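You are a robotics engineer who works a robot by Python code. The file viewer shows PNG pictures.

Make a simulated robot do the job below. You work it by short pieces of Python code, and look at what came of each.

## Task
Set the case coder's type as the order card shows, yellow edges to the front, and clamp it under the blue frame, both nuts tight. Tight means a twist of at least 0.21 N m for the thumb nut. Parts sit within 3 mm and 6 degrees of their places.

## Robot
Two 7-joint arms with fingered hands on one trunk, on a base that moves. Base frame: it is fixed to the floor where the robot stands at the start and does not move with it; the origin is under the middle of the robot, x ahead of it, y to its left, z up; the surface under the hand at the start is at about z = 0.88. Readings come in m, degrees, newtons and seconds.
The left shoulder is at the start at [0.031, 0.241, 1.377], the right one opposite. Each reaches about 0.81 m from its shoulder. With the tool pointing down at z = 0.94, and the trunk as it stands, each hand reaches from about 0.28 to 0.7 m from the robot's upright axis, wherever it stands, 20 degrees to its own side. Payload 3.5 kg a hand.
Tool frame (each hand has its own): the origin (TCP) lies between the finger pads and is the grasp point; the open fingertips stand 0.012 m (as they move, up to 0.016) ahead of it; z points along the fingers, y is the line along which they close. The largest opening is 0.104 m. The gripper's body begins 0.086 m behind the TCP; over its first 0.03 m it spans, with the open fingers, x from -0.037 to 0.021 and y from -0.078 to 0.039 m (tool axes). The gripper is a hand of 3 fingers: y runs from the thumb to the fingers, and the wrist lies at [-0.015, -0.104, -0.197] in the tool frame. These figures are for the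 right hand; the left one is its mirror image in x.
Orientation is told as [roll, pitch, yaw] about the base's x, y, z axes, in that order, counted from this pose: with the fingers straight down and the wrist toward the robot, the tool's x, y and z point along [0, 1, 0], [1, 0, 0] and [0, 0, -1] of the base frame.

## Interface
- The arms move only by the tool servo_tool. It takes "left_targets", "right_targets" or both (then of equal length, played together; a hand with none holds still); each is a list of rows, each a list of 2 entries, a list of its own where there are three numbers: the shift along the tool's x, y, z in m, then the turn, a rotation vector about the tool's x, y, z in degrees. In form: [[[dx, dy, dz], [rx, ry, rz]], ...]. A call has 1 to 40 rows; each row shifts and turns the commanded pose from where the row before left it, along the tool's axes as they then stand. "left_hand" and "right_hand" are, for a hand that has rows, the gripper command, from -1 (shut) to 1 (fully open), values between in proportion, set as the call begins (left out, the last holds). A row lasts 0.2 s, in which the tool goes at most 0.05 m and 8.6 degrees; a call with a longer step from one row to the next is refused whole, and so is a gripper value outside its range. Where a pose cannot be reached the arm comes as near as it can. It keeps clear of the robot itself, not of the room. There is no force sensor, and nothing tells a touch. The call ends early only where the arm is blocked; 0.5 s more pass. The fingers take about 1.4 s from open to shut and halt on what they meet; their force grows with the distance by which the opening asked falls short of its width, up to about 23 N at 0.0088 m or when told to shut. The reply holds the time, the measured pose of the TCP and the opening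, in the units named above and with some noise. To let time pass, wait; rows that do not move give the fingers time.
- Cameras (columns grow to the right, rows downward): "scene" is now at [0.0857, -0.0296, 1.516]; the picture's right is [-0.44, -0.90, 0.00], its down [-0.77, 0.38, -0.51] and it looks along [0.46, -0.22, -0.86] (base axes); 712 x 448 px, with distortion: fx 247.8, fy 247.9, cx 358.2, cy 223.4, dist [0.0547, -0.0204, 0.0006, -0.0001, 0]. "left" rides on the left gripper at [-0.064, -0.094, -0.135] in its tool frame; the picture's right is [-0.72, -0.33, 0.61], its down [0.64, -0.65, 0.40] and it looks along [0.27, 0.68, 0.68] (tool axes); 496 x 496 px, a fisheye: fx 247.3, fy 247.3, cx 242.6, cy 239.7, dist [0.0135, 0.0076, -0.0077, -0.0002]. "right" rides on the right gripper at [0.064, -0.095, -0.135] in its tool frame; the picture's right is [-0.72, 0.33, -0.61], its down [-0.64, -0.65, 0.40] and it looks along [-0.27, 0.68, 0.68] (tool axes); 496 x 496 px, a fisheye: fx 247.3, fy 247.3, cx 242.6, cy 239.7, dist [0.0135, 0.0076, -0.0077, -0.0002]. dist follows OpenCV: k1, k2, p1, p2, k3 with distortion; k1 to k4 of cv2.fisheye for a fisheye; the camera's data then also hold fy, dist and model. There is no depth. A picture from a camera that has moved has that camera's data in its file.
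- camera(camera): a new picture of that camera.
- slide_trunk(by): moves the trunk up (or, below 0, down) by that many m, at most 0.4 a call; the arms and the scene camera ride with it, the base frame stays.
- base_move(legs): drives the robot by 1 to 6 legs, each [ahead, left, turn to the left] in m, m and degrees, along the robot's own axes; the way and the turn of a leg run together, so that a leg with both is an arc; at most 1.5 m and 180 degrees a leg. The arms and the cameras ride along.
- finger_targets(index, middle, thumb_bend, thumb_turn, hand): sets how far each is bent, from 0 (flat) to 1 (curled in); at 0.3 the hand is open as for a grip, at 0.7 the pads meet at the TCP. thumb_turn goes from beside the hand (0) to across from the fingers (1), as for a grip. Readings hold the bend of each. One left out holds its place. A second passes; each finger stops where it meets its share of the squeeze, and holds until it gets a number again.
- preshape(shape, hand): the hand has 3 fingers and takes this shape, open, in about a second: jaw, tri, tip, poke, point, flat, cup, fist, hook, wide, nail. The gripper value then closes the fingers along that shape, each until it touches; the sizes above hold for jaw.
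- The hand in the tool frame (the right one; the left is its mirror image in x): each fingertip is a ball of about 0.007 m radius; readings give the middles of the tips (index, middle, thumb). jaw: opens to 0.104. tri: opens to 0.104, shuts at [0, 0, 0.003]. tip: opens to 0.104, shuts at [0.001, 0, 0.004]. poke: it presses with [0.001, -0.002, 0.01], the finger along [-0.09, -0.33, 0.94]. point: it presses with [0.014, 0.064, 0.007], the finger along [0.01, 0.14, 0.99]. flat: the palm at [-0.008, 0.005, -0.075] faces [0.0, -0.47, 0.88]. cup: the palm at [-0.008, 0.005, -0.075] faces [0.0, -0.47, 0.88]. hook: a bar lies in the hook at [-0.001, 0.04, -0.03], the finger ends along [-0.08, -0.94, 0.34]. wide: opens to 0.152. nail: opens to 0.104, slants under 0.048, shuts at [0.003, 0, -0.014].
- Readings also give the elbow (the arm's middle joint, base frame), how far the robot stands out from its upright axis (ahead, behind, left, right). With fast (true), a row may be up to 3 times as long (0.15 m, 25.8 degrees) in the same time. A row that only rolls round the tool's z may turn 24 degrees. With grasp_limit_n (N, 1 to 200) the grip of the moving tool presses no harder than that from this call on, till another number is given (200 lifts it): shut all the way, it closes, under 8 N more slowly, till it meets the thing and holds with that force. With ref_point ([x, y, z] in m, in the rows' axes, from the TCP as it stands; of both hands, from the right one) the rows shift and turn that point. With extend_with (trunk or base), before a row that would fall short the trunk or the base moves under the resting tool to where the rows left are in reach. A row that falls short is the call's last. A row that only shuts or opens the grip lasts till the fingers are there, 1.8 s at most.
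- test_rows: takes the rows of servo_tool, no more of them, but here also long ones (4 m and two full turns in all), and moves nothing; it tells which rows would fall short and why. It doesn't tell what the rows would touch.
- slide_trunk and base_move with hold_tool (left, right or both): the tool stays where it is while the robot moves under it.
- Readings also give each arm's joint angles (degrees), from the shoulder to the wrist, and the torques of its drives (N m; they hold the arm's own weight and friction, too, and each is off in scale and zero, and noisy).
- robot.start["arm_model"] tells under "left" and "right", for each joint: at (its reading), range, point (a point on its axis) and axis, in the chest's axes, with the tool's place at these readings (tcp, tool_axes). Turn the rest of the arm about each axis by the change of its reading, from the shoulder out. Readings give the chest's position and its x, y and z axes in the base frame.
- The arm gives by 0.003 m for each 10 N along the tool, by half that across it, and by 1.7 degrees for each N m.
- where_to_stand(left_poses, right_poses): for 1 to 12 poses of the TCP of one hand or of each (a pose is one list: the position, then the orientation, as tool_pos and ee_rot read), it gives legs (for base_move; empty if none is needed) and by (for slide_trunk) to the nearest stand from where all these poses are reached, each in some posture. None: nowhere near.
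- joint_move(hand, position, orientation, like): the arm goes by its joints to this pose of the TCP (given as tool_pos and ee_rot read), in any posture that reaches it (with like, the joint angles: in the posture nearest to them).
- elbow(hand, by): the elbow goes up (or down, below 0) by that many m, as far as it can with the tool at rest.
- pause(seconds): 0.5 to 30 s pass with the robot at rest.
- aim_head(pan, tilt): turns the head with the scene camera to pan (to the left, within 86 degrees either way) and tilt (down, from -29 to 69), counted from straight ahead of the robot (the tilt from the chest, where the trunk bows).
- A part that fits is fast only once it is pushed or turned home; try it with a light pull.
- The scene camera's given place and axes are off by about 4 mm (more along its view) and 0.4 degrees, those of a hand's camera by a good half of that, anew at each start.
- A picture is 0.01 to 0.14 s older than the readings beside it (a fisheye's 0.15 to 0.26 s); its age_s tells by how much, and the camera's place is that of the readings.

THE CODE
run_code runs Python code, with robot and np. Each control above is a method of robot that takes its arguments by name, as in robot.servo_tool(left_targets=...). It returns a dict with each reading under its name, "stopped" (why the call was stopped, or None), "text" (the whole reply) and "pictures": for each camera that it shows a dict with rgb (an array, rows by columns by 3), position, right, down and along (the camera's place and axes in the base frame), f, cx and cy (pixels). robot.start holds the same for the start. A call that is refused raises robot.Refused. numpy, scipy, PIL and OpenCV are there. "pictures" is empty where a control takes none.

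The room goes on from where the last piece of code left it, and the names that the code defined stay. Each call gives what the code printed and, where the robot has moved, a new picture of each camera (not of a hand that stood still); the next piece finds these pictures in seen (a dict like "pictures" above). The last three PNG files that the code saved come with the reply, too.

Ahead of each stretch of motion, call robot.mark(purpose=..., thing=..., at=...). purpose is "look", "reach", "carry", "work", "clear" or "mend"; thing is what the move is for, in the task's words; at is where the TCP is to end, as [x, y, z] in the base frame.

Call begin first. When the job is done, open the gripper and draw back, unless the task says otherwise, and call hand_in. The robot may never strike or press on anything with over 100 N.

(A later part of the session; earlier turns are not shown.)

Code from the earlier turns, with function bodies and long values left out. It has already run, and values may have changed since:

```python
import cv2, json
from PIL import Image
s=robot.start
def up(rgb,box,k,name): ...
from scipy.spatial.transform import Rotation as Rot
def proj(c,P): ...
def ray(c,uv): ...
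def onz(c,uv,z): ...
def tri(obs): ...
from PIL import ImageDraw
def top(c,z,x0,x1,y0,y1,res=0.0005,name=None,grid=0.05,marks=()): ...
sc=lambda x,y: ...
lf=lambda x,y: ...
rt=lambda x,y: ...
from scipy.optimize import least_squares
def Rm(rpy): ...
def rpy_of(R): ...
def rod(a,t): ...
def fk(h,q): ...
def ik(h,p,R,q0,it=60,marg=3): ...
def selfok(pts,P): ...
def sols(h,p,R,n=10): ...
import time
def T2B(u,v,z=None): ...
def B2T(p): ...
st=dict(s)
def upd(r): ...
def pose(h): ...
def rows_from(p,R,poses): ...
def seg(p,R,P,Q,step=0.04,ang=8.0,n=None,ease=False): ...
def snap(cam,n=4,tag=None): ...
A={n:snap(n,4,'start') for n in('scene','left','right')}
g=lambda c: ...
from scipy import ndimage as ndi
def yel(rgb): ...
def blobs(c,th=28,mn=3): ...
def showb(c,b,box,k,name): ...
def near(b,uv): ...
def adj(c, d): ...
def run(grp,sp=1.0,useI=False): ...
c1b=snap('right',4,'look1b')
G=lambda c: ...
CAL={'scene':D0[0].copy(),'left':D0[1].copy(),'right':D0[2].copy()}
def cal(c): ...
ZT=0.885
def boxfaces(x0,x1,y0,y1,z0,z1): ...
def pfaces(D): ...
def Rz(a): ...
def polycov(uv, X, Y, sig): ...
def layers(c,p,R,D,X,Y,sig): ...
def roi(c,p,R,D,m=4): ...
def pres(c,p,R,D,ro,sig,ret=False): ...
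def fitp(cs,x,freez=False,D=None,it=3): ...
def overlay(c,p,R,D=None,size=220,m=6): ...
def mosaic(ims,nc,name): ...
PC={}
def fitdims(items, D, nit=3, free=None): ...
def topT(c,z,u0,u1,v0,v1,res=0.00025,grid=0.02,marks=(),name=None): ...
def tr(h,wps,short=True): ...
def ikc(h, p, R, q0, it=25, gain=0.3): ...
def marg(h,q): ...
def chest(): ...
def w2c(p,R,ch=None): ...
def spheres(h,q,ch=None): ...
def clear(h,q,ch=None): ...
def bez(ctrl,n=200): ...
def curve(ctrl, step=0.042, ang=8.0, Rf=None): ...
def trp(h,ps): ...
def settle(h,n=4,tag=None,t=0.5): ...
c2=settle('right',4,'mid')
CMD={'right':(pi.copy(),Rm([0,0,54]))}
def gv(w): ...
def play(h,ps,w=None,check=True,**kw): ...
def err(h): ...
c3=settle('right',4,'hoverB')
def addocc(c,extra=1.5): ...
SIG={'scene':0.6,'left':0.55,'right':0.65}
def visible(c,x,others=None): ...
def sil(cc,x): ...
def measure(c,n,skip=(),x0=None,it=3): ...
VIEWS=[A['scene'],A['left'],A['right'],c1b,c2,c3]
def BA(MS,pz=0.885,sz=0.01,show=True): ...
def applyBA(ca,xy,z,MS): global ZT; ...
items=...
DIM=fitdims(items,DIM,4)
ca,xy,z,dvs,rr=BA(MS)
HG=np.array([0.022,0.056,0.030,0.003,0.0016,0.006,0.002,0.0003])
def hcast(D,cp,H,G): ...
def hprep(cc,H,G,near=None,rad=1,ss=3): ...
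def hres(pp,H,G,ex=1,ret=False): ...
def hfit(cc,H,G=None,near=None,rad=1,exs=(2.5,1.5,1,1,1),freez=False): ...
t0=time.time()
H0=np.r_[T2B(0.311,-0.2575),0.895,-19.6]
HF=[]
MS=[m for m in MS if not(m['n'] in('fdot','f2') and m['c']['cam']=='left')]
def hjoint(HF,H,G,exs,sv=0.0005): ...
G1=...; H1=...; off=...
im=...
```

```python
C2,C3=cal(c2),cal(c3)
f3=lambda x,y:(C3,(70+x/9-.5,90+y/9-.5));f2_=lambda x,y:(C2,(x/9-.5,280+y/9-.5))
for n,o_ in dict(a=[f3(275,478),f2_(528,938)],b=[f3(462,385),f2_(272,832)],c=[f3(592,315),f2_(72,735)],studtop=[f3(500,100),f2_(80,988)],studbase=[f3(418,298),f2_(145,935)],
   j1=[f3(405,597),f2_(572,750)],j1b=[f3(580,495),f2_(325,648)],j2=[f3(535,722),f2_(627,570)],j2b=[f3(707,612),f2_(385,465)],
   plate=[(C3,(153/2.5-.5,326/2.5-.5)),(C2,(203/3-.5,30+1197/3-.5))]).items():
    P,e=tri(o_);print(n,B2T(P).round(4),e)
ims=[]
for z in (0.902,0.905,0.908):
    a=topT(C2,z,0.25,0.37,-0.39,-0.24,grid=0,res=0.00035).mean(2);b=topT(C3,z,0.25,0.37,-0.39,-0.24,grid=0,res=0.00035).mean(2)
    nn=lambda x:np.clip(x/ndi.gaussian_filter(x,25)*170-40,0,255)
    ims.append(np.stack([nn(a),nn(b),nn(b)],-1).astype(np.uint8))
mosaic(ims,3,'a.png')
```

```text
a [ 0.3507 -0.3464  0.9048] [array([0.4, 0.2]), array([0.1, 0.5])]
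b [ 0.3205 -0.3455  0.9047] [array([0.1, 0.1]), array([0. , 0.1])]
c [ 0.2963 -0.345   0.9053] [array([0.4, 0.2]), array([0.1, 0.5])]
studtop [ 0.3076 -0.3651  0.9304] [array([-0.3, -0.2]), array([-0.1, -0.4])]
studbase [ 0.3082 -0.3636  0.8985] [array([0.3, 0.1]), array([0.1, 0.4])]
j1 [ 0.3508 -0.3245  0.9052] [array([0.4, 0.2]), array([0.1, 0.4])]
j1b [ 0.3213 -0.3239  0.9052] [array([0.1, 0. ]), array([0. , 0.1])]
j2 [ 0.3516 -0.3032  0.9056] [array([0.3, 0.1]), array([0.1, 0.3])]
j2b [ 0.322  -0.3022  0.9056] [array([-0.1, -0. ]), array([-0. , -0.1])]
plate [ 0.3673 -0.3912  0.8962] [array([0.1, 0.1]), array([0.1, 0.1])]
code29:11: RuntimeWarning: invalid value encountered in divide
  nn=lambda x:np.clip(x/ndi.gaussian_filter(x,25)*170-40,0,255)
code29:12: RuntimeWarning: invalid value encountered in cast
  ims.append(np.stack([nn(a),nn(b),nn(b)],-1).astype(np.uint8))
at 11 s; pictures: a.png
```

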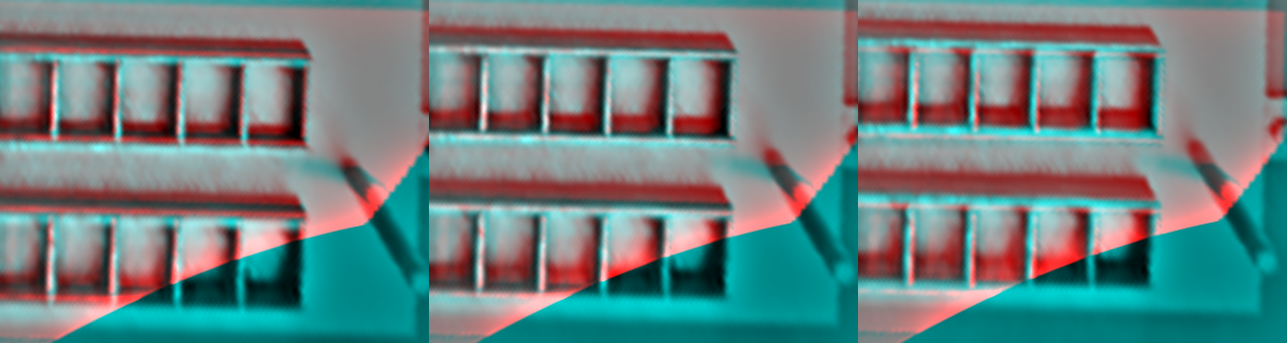

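```python
H1,G1,off=hjoint(HF[1:],np.array([0.2123,-0.3412,0.897,-19.75]),np.array([0.0219,0.0555,0.030,0.003,0.0022,0.008,0.0015,0.0006]),[1.2,1,1,1,1,1,1]);print(off)
for i in (0,1):
    pp=hprep(HF[i+1][0],H1+off[i],G1);im=np.hstack([pp['I']*pp['w'],hres(pp,H1+off[i],G1,ret=True)]);up(np.clip(im*150,0,255).astype(np.uint8),(0,0,im.shape[1],im.shape[0]),4,'ab'[i]+'.png')
```

```text
[np.float64(0.109), np.float64(0.143)] [  0.2124  -0.3413   0.897  -19.7507] [21.86 55.33 30.29  3.25  2.44  7.99  1.41  0.68]
[np.float64(0.101), np.float64(0.141)] [  0.2125  -0.3413   0.897  -19.7673] [21.83 55.27 30.39  3.59  2.68  8.    1.28  0.76]
[np.float64(0.096), np.float64(0.138)] [  0.2124  -0.3413   0.897  -19.7902] [21.81 55.27 30.43  3.76  2.88  7.96  1.14  0.83]
[np.float64(0.094), np.float64(0.134)] [  0.2124  -0.3413   0.897  -19.8062] [21.79 55.28 30.45  3.85  3.04  7.91  0.99  0.88]
[np.float64(0.093), np.float64(0.132)] [  0.2124  -0.3413   0.897  -19.8088] [21.78 55.29 30.47  3.88  3.21  7.92  0.9   0.92]
[np.float64(0.092), np.float64(0.129)] [  0.2124  -0.3413   0.897  -19.8112] [21.78 55.29 30.48  3.91  3.35  7.91  0.79  0.96]
[np.float64(0.092), np.float64(0.126)] [  0.2123  -0.3413   0.897  -19.7907] [21.78 55.29 30.49  3.92  3.5   7.9   0.64  0.99]
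[[ 0.0002899  -0.00008991  0.         -0.03031298]
 [-0.0002899   0.00008991  0.          0.03031298]]
at 11 s; pictures: a.png, b.png
```

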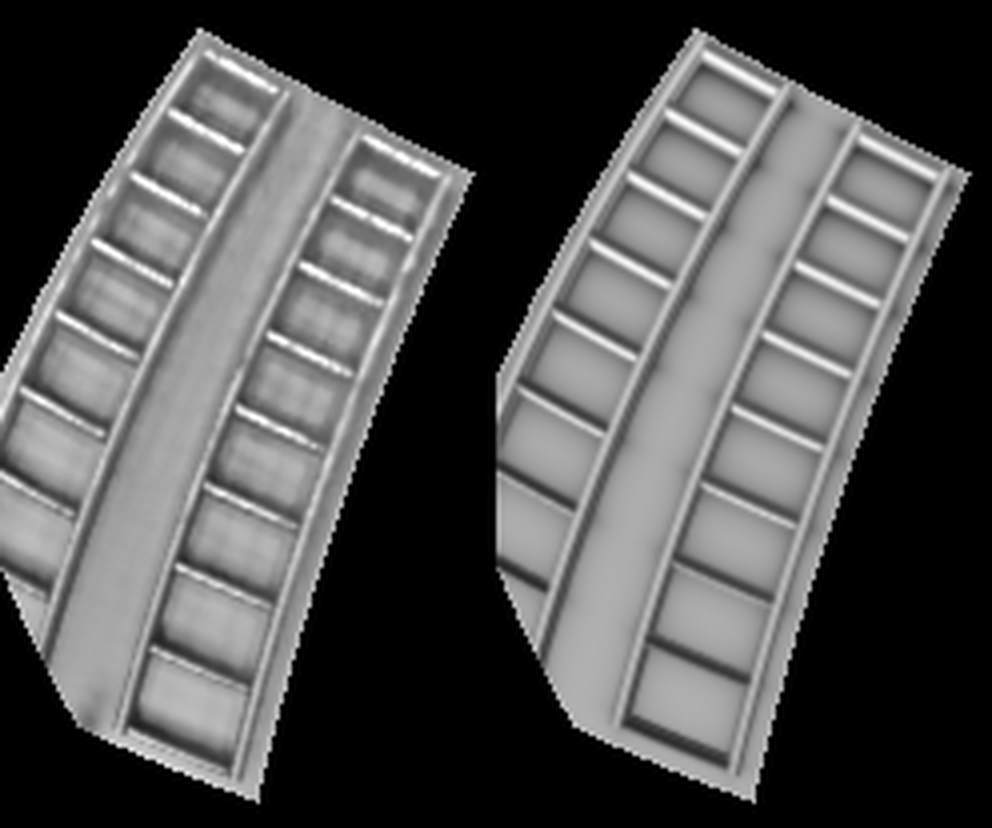

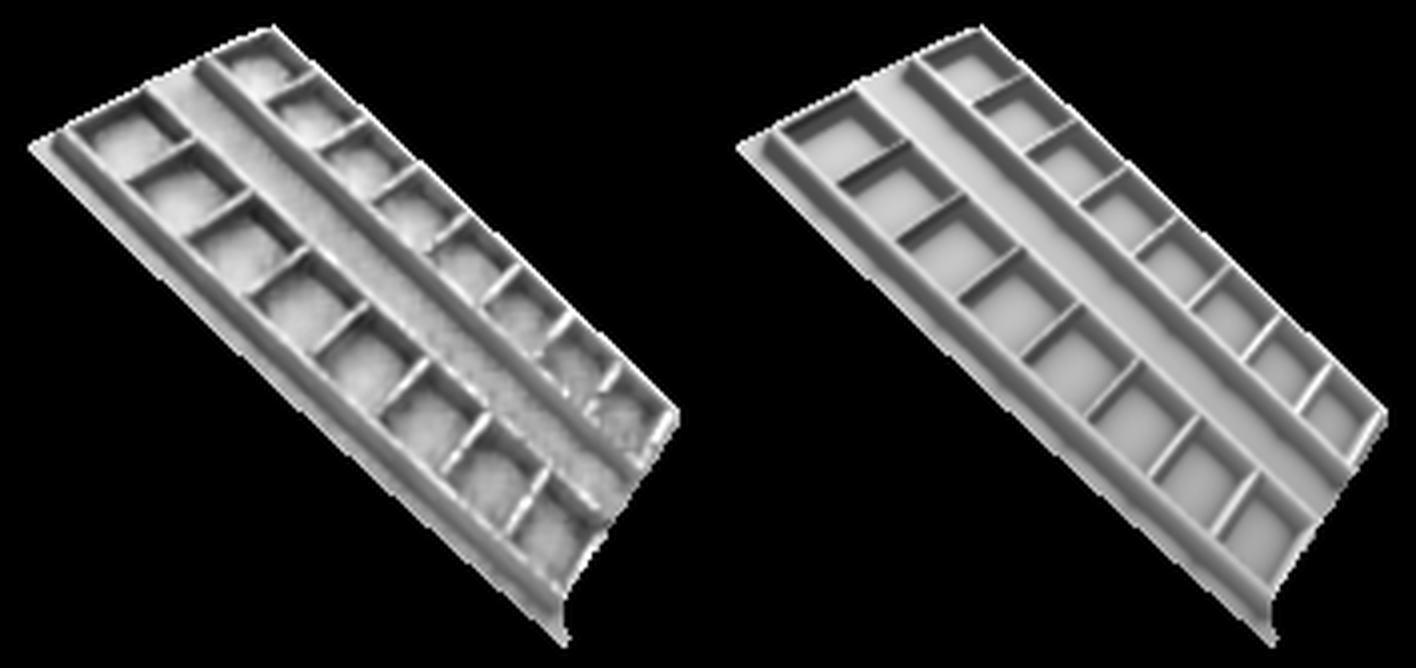

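```python
HG=np.array([0.0218,0.0553,0.0304,0.0034,0.0027,0.008,0.0012,0.0006]);HH=H1.copy()
GZ=0.028  # TCP height over the type's foot
mB=measure(c3,'B',it=1);xB=mB['x'];print(xB,(c3['tp']-CMD['right'][0]).round(4))
def line(h,P,R,step=0.03):
    p,Q=CMD[h];return seg(p,Q,np.array(P,float),R,step=step)
def grip(h,w,**kw):
    r=upd(robot.servo_tool(**{h+'_targets':[[[0,0,0],[0,0,0]]],h+'_hand':gv(w)},**kw));return r
RB=Rm([0,0,xB[3]+180]);g0=np.r_[xB[:2],ZT+GZ]
play('right',[(g0+[0,0,0.018],RB),(g0+[0,0,0.004],RB),(g0,RB)])
print(err('right'))
grip('right',0,grasp_limit_n=8);print(st['clock'],st['right_width'],st['right_fingertips'],err('right'))
robot.mark(purpose='carry',thing='type B',at=(T2B(0.284,-0.202,0.925)).tolist())
play('right',[(g0+[0,0,0.012],RB),(g0+[0,0,0.035],RB),(g0+[0,0,0.05],RB)])
c4=settle('right',4,'heldB');print(st['right_width'],st['right_fingertips'])
up(c4['rgb'],(160,230,290,360),8,'a.png')
```

```text
[  0.33410081  -0.30334657   0.88511573 -15.46362078] [-0.      0.0006  0.0003]
(array([-1.1, -0.4,  0.6]), array([0.15, 0.17, 0.16]))
13.5 0.0002 [[0.0012, 0.0043, 0.0031], [-0.0087, -0.0046, -0.0488], [-0.0003, -0.0071, 0.0024]] (array([-1.1, -0.5,  1.1]), array([0.12, 0.07, 0.16]))
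0.0002 [[0.0027, 0.003, 0.0036], [-0.0082, -0.0033, -0.048], [-0.0013, -0.0079, 0.0042]]
at 16 s; pictures: scene, right, a.png
```

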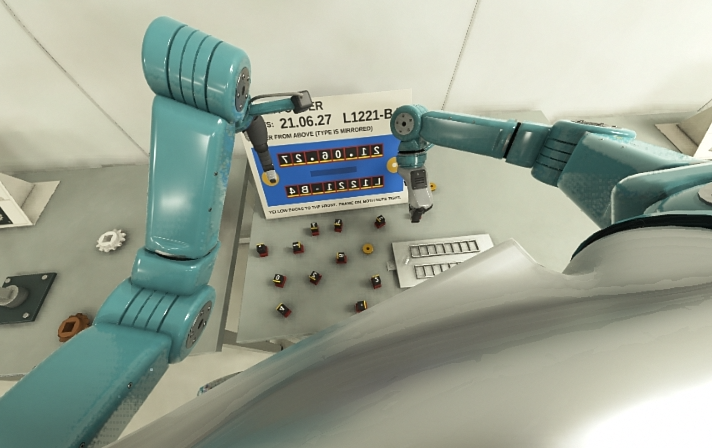

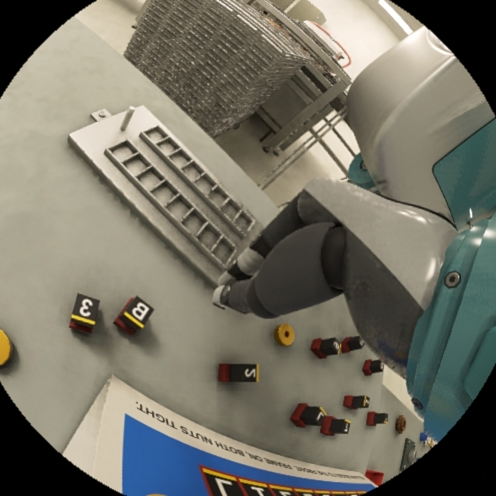

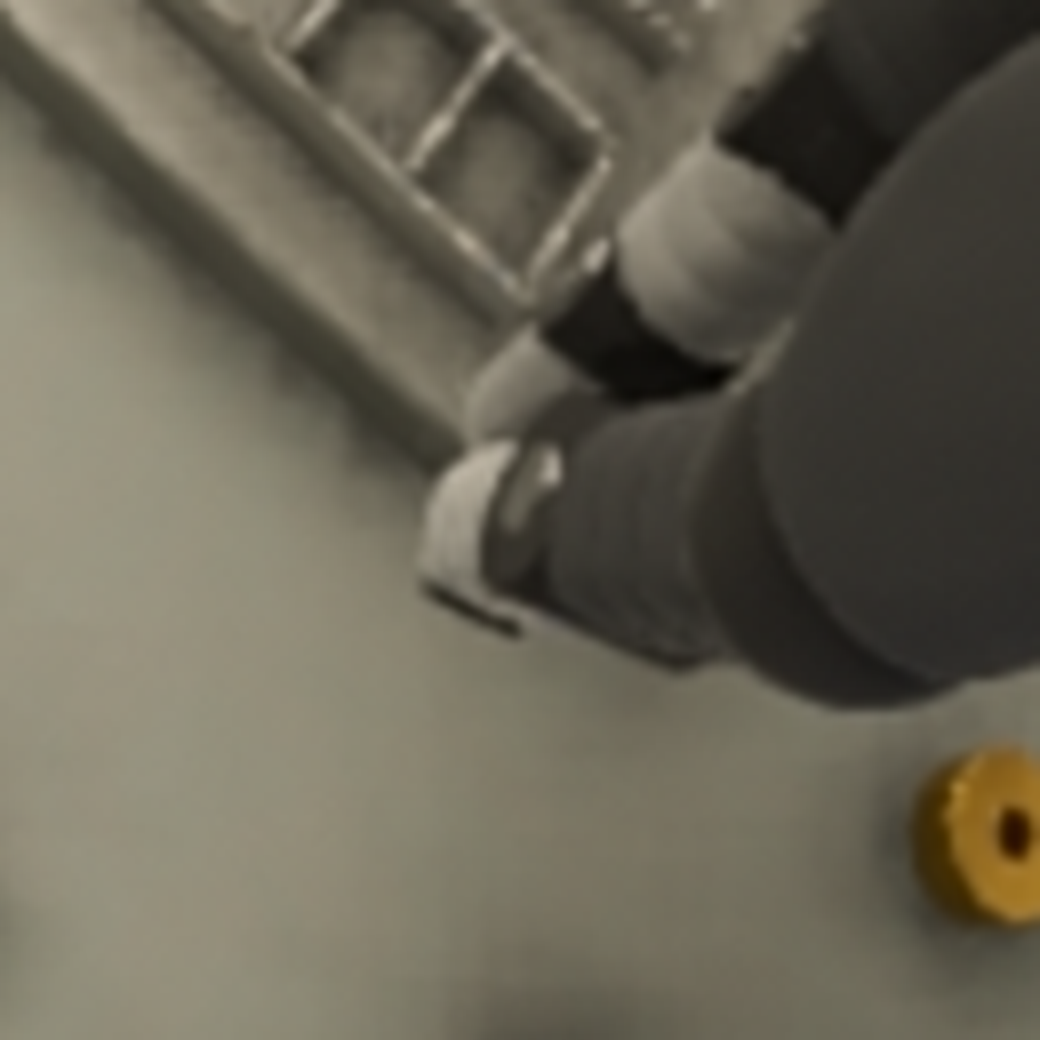

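```python
addocc(c4)
x0=np.r_[onz(cal(c4),(133,316),ZT+0.02)[:2],ZT,-15]
PC['B']=x0;m=measure(c4,'B');PC['B']=m['x'];print(m['x'],m['e'],RB.T@(m['x'][:3]-xB[:3]))
A['right']['tp'],A['right']['tR'],A['right']['tips']=np.array(s['right_tool_pos']),Rm(s['right_ee_rot']),np.array(s['right_fingertips'])
def tipview(c,box,k):
    im=Image.fromarray(c['rgb']).crop(box);im=im.resize((int(im.width*k),int(im.height*k)),Image.BICUBIC);d=ImageDraw.Draw(im)
    for cc,col in((c,(255,0,255)),(cal(c),(0,255,255))):
        for t in c['tips'][[0,2]]:
            W=c['tp']+c['tR']@t;uv=(proj(cc,W)+.5-box[:2])*k;r_=247.3*.007/np.linalg.norm(W-cc['position'])*k;d.ellipse([uv[0]-r_,uv[1]-r_,uv[0]+r_,uv[1]+r_],outline=col)
    print(c['tR'].T@(c['position']-c['tp']))
    return np.array(im)
mosaic([tipview(c,(170,200,300,390),3.4) for c in (c2,c3,c4)],3,'a.png')
sc1=snap('scene',4);up(sc1['rgb'],(380,150,460,250),10,'b.png')
```

```text
[  0.3624554   -0.34981191   0.88511573 -16.51931314] 8.341181753621743 [ 0.03722321 -0.03971704  0.        ]
[ 0.06348297 -0.09473016 -0.13277654]
[ 0.06507186 -0.09430013 -0.13476479]
[ 0.06425933 -0.09622873 -0.13431236]
at 18 s; pictures: a.png, b.png
```

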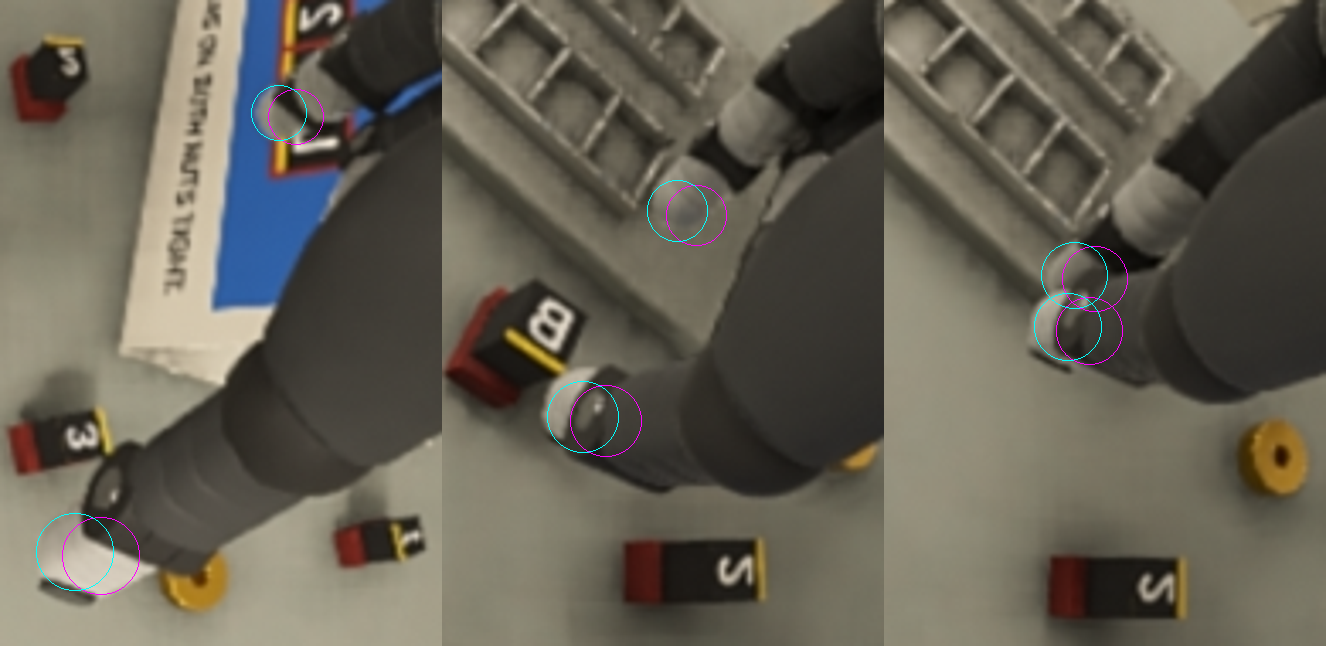

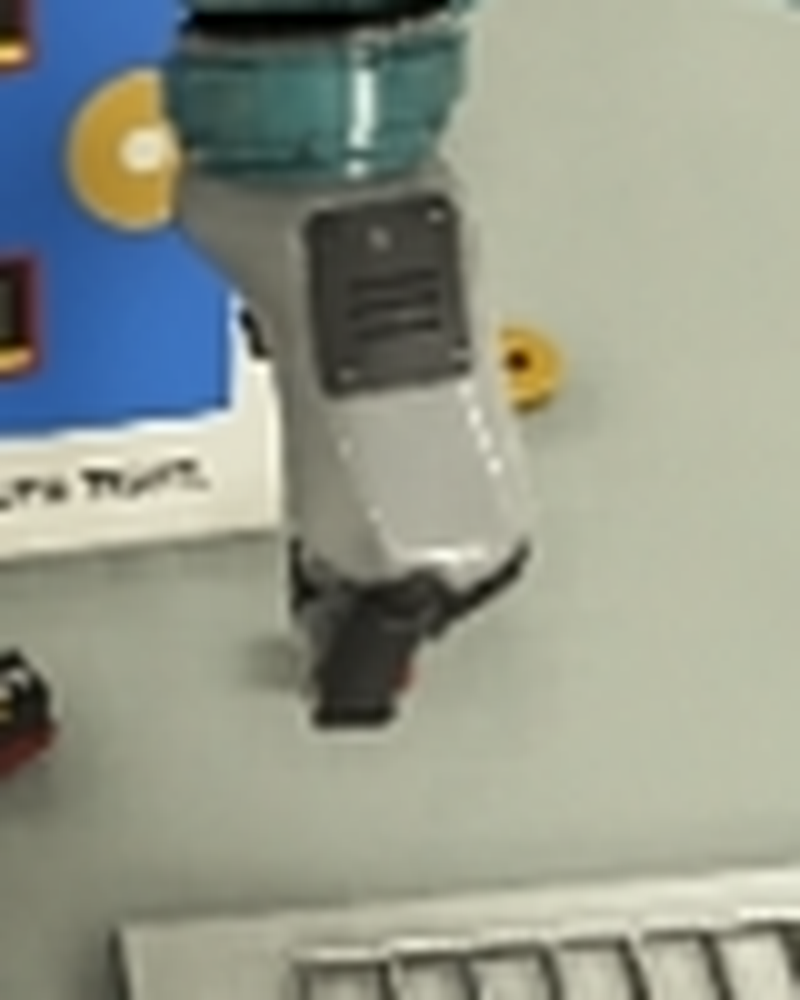

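```python
print(CMD['right'][0],c4['tp'],err('right'))
for n in ('3','2a','L','7','6'):
    a=measure(c3,n,it=1)['x'];b=measure(c4,n,it=1)['x'];print(n,((b-a)*[1e3,1e3,1e3,1]).round(2))
Ha=hfit(cal(c3),HH,exs=(1.2,1,1))[0];Hb=hfit(cal(c4),HH,exs=(1.2,1,1))[0];print((Hb-Ha)*[1e3,1e3,1e3,1])
for c in (c1b,c2,c3,c4):
    Mx=np.array([c['right'],c['down'],c['along']]).T
    M0=np.array([[-0.719,0.3267,-0.6134],[-0.6412,-0.6524,0.404],[-0.2682,0.6839,0.6785]]).T
    Rt=Mx@np.linalg.inv(M0);pc=c['position']-Rt@[0.064,-0.0947,-0.1347];print('tcp from camera - reading',((pc-c['tp'])*1e3).round(2),np.degrees(Rot.from_matrix(Rt@c['tR'].T).as_rotvec()).round(2))
```

```text
[ 0.33410081 -0.30334657  0.96311573] [ 0.3328 -0.3035  0.9623] (array([-1.3, -0.2, -0.8]), array([ 0.1 , -0.03,  0.16]))
3 [ 1.38 -0.86  0.   -0.07]
2a [ 1.32 -2.09  0.   -0.21]
L [ 0.89 -3.2   0.    0.81]
7 [ 0.79 -3.79  0.    0.62]
6 [ 1.74 -3.73  0.    0.51]
[ 0.97225726 -0.58803774  0.          0.09595243]
tcp from camera - reading [ 0.38 -0.64 -0.74] [ 0.13  0.08 -0.06]
tcp from camera - reading [ 0.59 -0.26 -1.76] [ 0.04 -0.08 -0.01]
tcp from camera - reading [-0.78 -0.52  0.35] [0.17 0.03 0.01]
tcp from camera - reading [ 1.38 -0.66 -0.38] [-0.05  0.07 -0.09]
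at 18 s; pictures: none, as the robot has not moved
```

```python
def orth(M): U,_,V=np.linalg.svd(M);return U@V
MNT={'right':(np.array([0.0641,-0.0947,-0.1343]),orth(np.mean([c['tR'].T@np.array([c['right'],c['down'],c['along']]).T for c in(A['right'],c1b,c2,c3,c4)],0)))}
MNT['left']=(MNT['right'][0]*[-1,1,1],np.diag([-1,1,1])@MNT['right'][1]@np.diag([-1,1,1]))
A['left']['tp'],A['left']['tR'],A['left']['tips']=np.array(s['left_tool_pos']),Rm(s['left_ee_rot']),np.array(s['left_fingertips'])
def tie(c):
    if 'given' not in c: c['given']=(c['position'].copy(),np.array([c['right'],c['down'],c['along']]).T)
    t,Mx=MNT[c['cam']];c['position']=c['tp']+c['tR']@t;c['right'],c['down'],c['along']=(c['tR']@Mx).T;return c
for c in(A['left'],A['right'],c1b,c2,c3,c4): tie(c)
print(np.array([A['left']['right'],A['left']['down'],A['left']['along']]).T-A['left']['given'][1])
def settle(h,n=4,tag=None,t=0.5):
    upd(robot.pause(seconds=t));c=snap(h,n,tag);c['tp'],c['tR']=pose(h);c['tips']=np.array(st[h+'_fingertips']);c['q']=st[h+'_joint angles'];c['base']=st['robot x, y, heading'];c['cmd']=CMD.get(h)
    return addocc(tie(c))
Bnew=PC['B'].copy();PC['B0']=xB.copy()
for m in MS:
    if m['n']=='B': m['n']='B0'
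MS=[m for m in MS if not(m['n']=='fdot')]+[measure(c4,n,skip=('B0',),it=2) for n in('3','2a','L','7','6','B')]
ca,xy,z,dvs,rr=BA(MS);applyBA(ca,xy,z,MS);B0=PC.pop('B0')
print([(m['n'],m['c']['tag'],m['c']['cam'],r_.round(1)) for m,r_ in zip(MS,rr) if np.abs(r_).max()>0.5])
print(PC['B'],B2T(PC['B'][:2]))
RB=Rm([0,0,PC['B'][3]+180])
for z_ in (0.913,0.96):
    q,ok=ik('right',*w2c(np.r_[PC['B'][:2],z_],RB),st['right_joint angles']);print(q.round(),clear('right',q),B2T(spheres('right',q)[14][0]))
```

```text
[[ 0.0005473   0.00037754  0.000621  ]
 [-0.00098434 -0.00064053 -0.00110322]
 [ 0.0008615  -0.00162657  0.00018873]]
rms 0.082 z 0.8854 0.0022
[[-1.34  3.32 10.68 -0.41 -0.04  0.07]
 [ 0.35  1.42 -1.26 -0.04  0.11  0.  ]
 [ 4.3   0.33  0.69 -0.12  0.12 -0.07]]
sd [[2.25 2.64 2.41 0.22 0.19 0.16]
 [1.81 1.6  1.76 0.19 0.19 0.17]
 [1.32 0.98 1.37 0.11 0.1  0.1 ]]
[[-0.02  0.05  0.03 -0.02 -0.    0.  ]
 [ 0.01  0.05 -0.05 -0.01  0.01  0.  ]
 [ 0.21 -0.13 -0.14  0.02  0.02  0.02]
 [-0.07  0.08  0.11  0.03 -0.05  0.03]
 [-0.28  0.21  0.33 -0.09  0.01  0.03]
 [-0.1  -0.35  0.05  0.06  0.   -0.09]
 [ 0.38  0.18 -0.33 -0.05  0.04 -0.01]]
[]
[  0.36120687  -0.34854928   0.88535084 -16.45545902] [ 0.45313733 -0.21592491]
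[  47.   42.  -64.   63.   84. -101. -146.] (np.float64(0.015), 'fore', 'wall', np.float64(0.283)) [ 0.55698035 -0.19707827  1.11028685]
[  49.   46.  -63.   73.   88. -106. -141.] (np.float64(0.038), 'fore', 'wall', np.float64(0.283)) [ 0.55686882 -0.19706043  1.15737179]
at 18 s; pictures: none, as the robot has not moved
```

```python
def Rp(yaw,pitch=0,lean=0): return Rm([0,0,yaw])@Rot.from_euler('xy',[pitch,lean],degrees=True).as_matrix()
print(Rp(163,3)@[-0.015,-0.104,-0.197],Rp(163,0)@[-0.015,-0.104,-0.197])
PIT=3 if (Rp(163,3)@[0,-0.104,-0.197])[0]<(Rp(163,0)@[0,-0.104,-0.197])[0] else -3
RB=Rp(PC['B'][3]+180,PIT)
robot.mark(purpose='mend',thing='type B',at=[float(PC['B'][0]),float(PC['B'][1]),ZT+GZ])
p,R=CMD['right'];hv=np.r_[PC['B'][:2],0.948]
play('right',[(p+(hv-p)*[t,t,t*t],Rot.from_rotvec(Rot.from_matrix(RB@R.T).as_rotvec()*t).as_matrix()@R) for t in(0.3,0.7,0.93,1)],w=0.042,grasp_limit_n=6)
c5=settle('right',4,'hoverB2');m=measure(c5,'B',it=2);print(m['x'],PC['B'],err('right'),st['right_fingertips'])
mosaic([overlay(m['cc'],m['x'][:3],Rz(m['x'][3]),size=500,m=25)],1,'a.png')
```

```text
[ 0.09384529 -0.01300601  0.20217296] [ 0.10384127 -0.01606209  0.197     ]
[  0.36118437  -0.34865216   0.88535084 -16.72656799] [  0.36120687  -0.34854928   0.88535084 -16.45545902] (array([ 0.4, -0.6,  0.4]), array([0.  , 0.  , 0.16])) [[-0.0006, 0.0286, 0.004], [-0.0091, -0.0032, -0.0465], [0.0004, -0.0285, 0.0035]]
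at 20 s; pictures: scene, right, a.png
```

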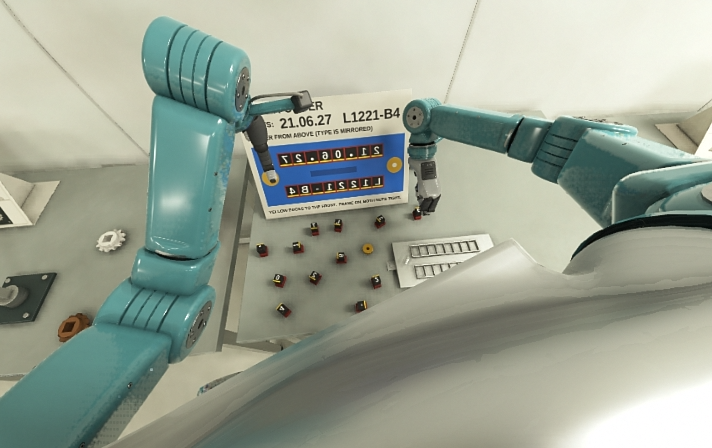

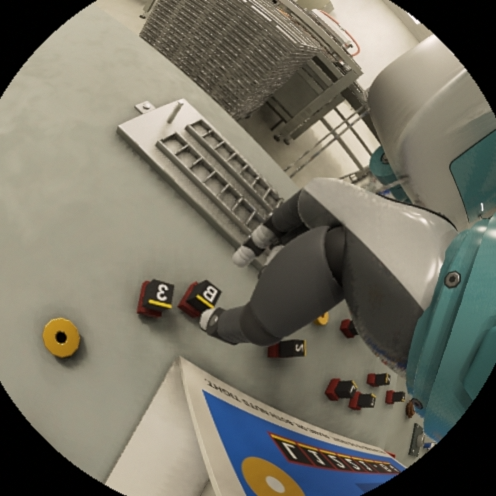

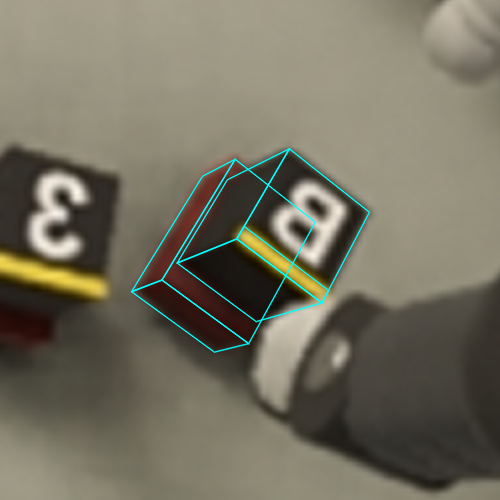

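```python
GZ=0.027
g0=np.r_[m['x'][:2],ZT+GZ]
play('right',[(g0+[0,0,0.016],RB),(g0+[0,0,0.003],RB),(g0,RB)])
c6=settle('right',3,'atB');m6=measure(c6,'B',it=2);print(m6['x'],err('right'),c6['tR'].T@(m6['x'][:3]+[0,0,0.023]-c6['tp']),st['right_joint torques'])
mosaic([overlay(m6['cc'],m6['x'][:3],Rz(m6['x'][3]),size=600,m=25),tipview(c6,(175,230,275,330),6)],2,'a.png')
```

```text
[  0.3603566   -0.34841301   0.88535084 -16.74927566] (array([-1.1,  0.2,  0.3]), array([-0.1 ,  0.03,  0.15])) [-0.00016311  0.00000605  0.00435453] [10.7, 4.86, 3.79, 1.64, 0.23, -0.51, 0.07]
[ 0.0641 -0.0947 -0.1343]
at 21 s; pictures: scene, right, a.png
```

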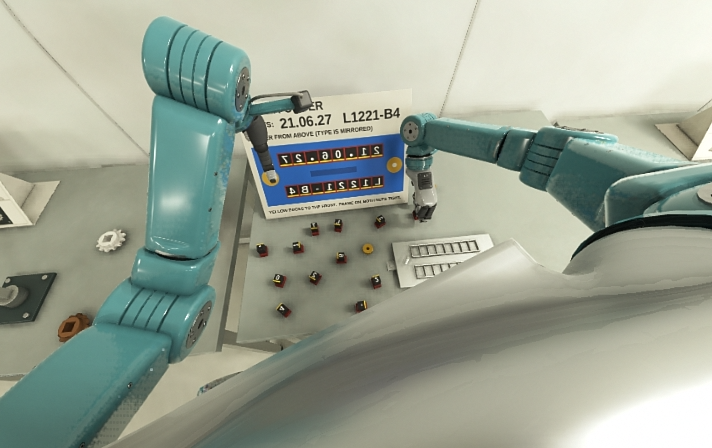

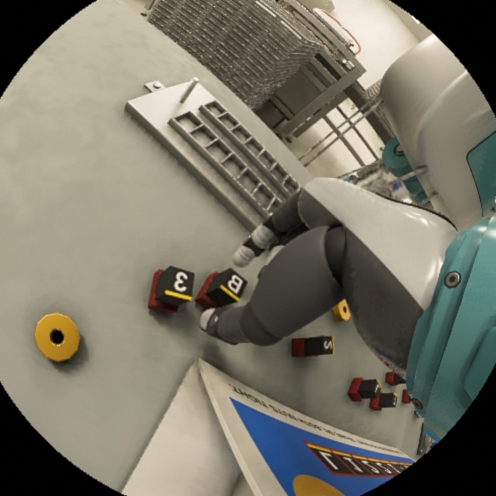

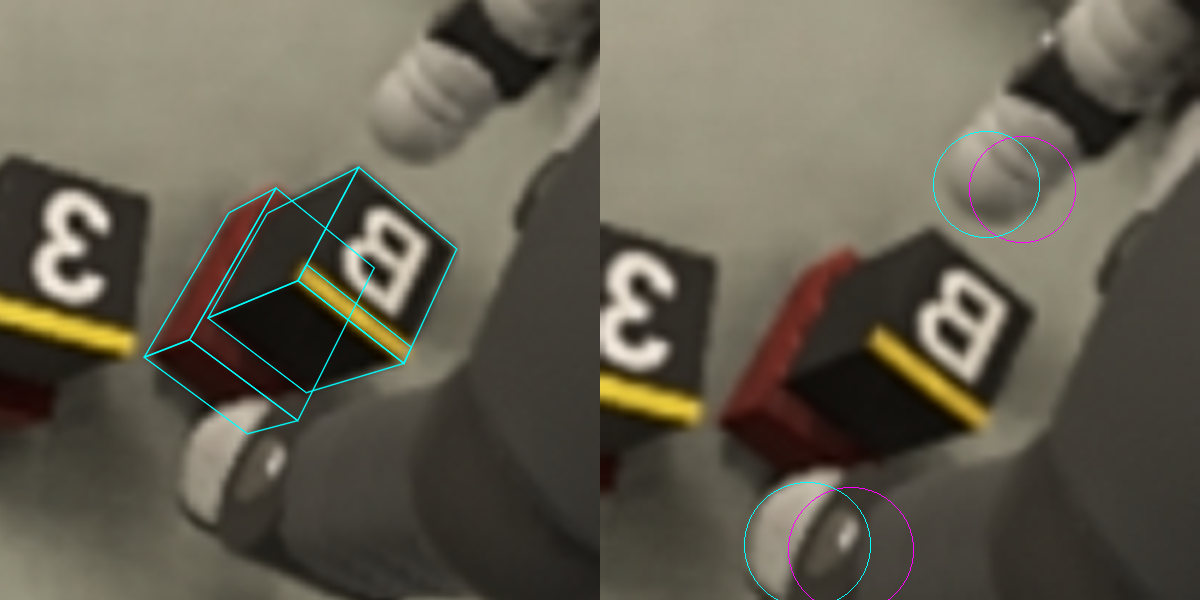

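```python
grip('right',0.009,grasp_limit_n=6);print(st['clock'],st['right_width'],st['right_fingertips'],err('right'))
c7=settle('right',3,'gripB');print(st['right_width'],st['right_fingertips'])
m7=measure(c7,'B',it=2);print(m7['x'],m7['e'],err('right'),c7['tR'].T@(m7['x'][:3]+[0,0,0.023]-c7['tp']))
mosaic([overlay(m7['cc'],m7['x'][:3],Rz(m7['x'][3]),size=600,m=25),tipview(c7,(175,230,275,330),6)],2,'a.png')
```

```text
22.5 0.0174 [[0.0014, 0.0141, 0.0028], [-0.0093, -0.0044, -0.053], [0.0006, -0.0154, 0.0029]] (array([-1.1,  0.2,  0.3]), array([-0.1 ,  0.03,  0.15]))
0.0178 [[0.0005, 0.0149, 0.0032], [-0.0087, -0.0042, -0.0567], [-0.0003, -0.0133, 0.0028]]
[  0.35983419  -0.34840158   0.88535084 -14.9195137 ] 5.701885396022731 (array([-1.1,  0.2,  0.3]), array([-0.1 ,  0.03,  0.15])) [-0.00002741  0.00050998  0.00432836]
[ 0.0641 -0.0947 -0.1343]
at 23 s; pictures: scene, right, a.png
```

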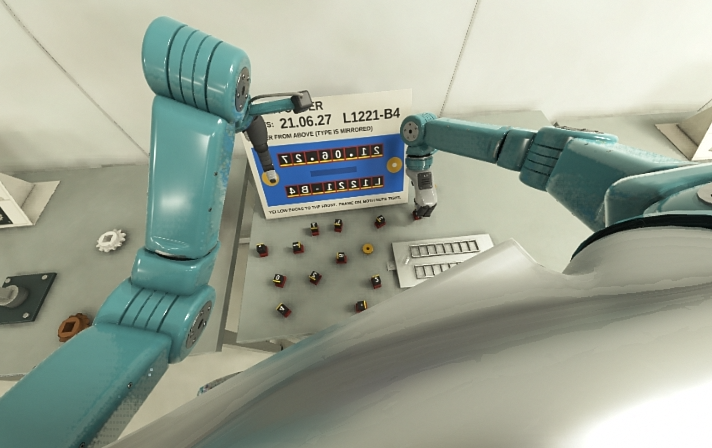

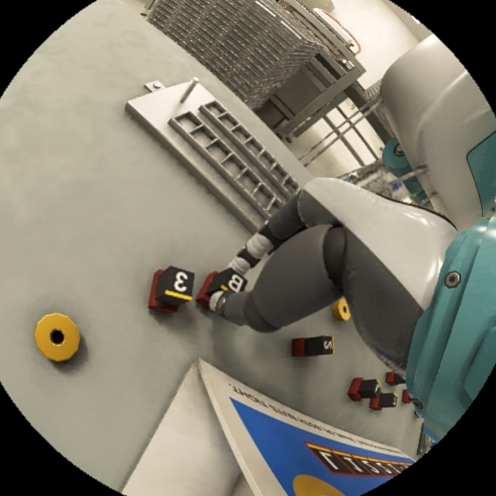

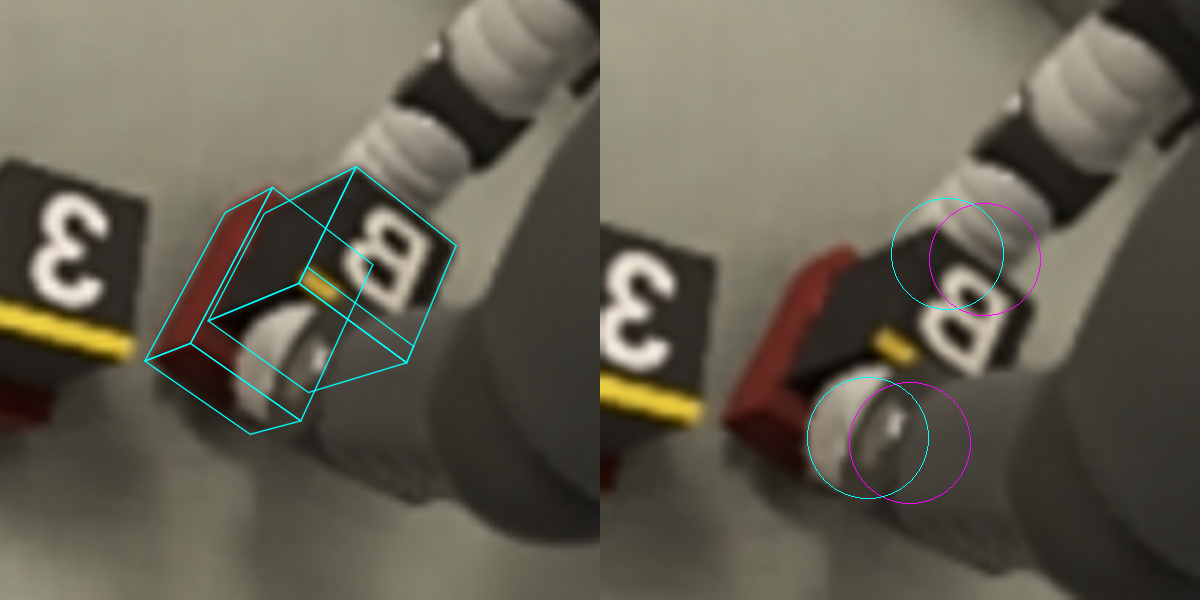

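```python
HELD=dict(t=c7['tR'].T@(m7['x'][:3]-c7['tp']),R=c7['tR'].T@Rz(m7['x'][3]));print(HELD)
def face(c,x,size=130):
    cc=cal(c);a=np.linspace(-.012,.012,size);X,Y=np.meshgrid(a,a,indexing='ij') # rows: toward yellow; cols: piece +y = viewer's right
    W=np.stack([X,Y,0*X+DIM[5]],-1)@Rz(x[3]).T+x[:3];uv=proj(cc,W).astype(np.float32);return cv2.remap(c['rgb'],uv[...,0],uv[...,1],cv2.INTER_CUBIC)
PC['fdot']=measure(c1b,'fdot')['x'];PC['f2']=measure(c1b,'f2')['x'];print(PC['fdot'],PC['f2'])
ims=[]
for n in PC:
    if n=='B': ms=[m]
    else: ms=[m_ for m_ in MS if m_['n']==n and m_['c']['cam']!='scene']
    if n in('fdot','f2'): ms=[measure(c,n,it=2) for c in(c1b,c2)]
    def sc_(m_): d=m_['c']['position']-m_['x'][:3];return -d[2]/np.linalg.norm(d)**3
    ms=sorted(ms,key=sc_)[:2]
    for m_ in (ms*2)[:2]:
        im=face(m_['c'],m_['x']);cv2.putText(im,n,(2,12),0,0.45,(0,255,255),1);ims.append(im)
mosaic(ims,10,'a.png')
def persp(c,yaw,pitch,fov=90,W=700):
    f=W/2/np.tan(np.radians(fov/2));x,y=np.meshgrid(np.arange(W)-W/2,np.arange(W)-W/2);R=Rot.from_euler('yz',[pitch,yaw],degrees=True).as_matrix()
    D=np.stack([np.full(x.shape,f),-x,-y],-1)@R.T;cc=cal(c);uv=proj(cc,cc['position']+D/f).astype(np.float32);return cv2.remap(c['rgb'],uv[...,0],uv[...,1],cv2.INTER_CUBIC)
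mosaic([persp(c3,140,0,80),persp(c6,140,0,80)],2,'b.png');print(cal(c3)['position'],cal(c6)['position'])
```

```text
{'t': array([-0.0000675 ,  0.00171371,  0.02729681]), 'R': array([[-0.02418298, -0.99970603,  0.00174294],
       [-0.99833969,  0.02405868, -0.05233596],
       [ 0.05227864, -0.00300568, -0.99862801]])}
[  0.64039049  -0.4524353    0.88535084 -35.17846509] [  0.67512155  -0.42263873   0.88535084 -14.60035152]
[ 0.40568835 -0.38706911  1.09147623] [ 0.42548501 -0.43051952  1.05382704]
at 23 s; pictures: a.png, b.png
```

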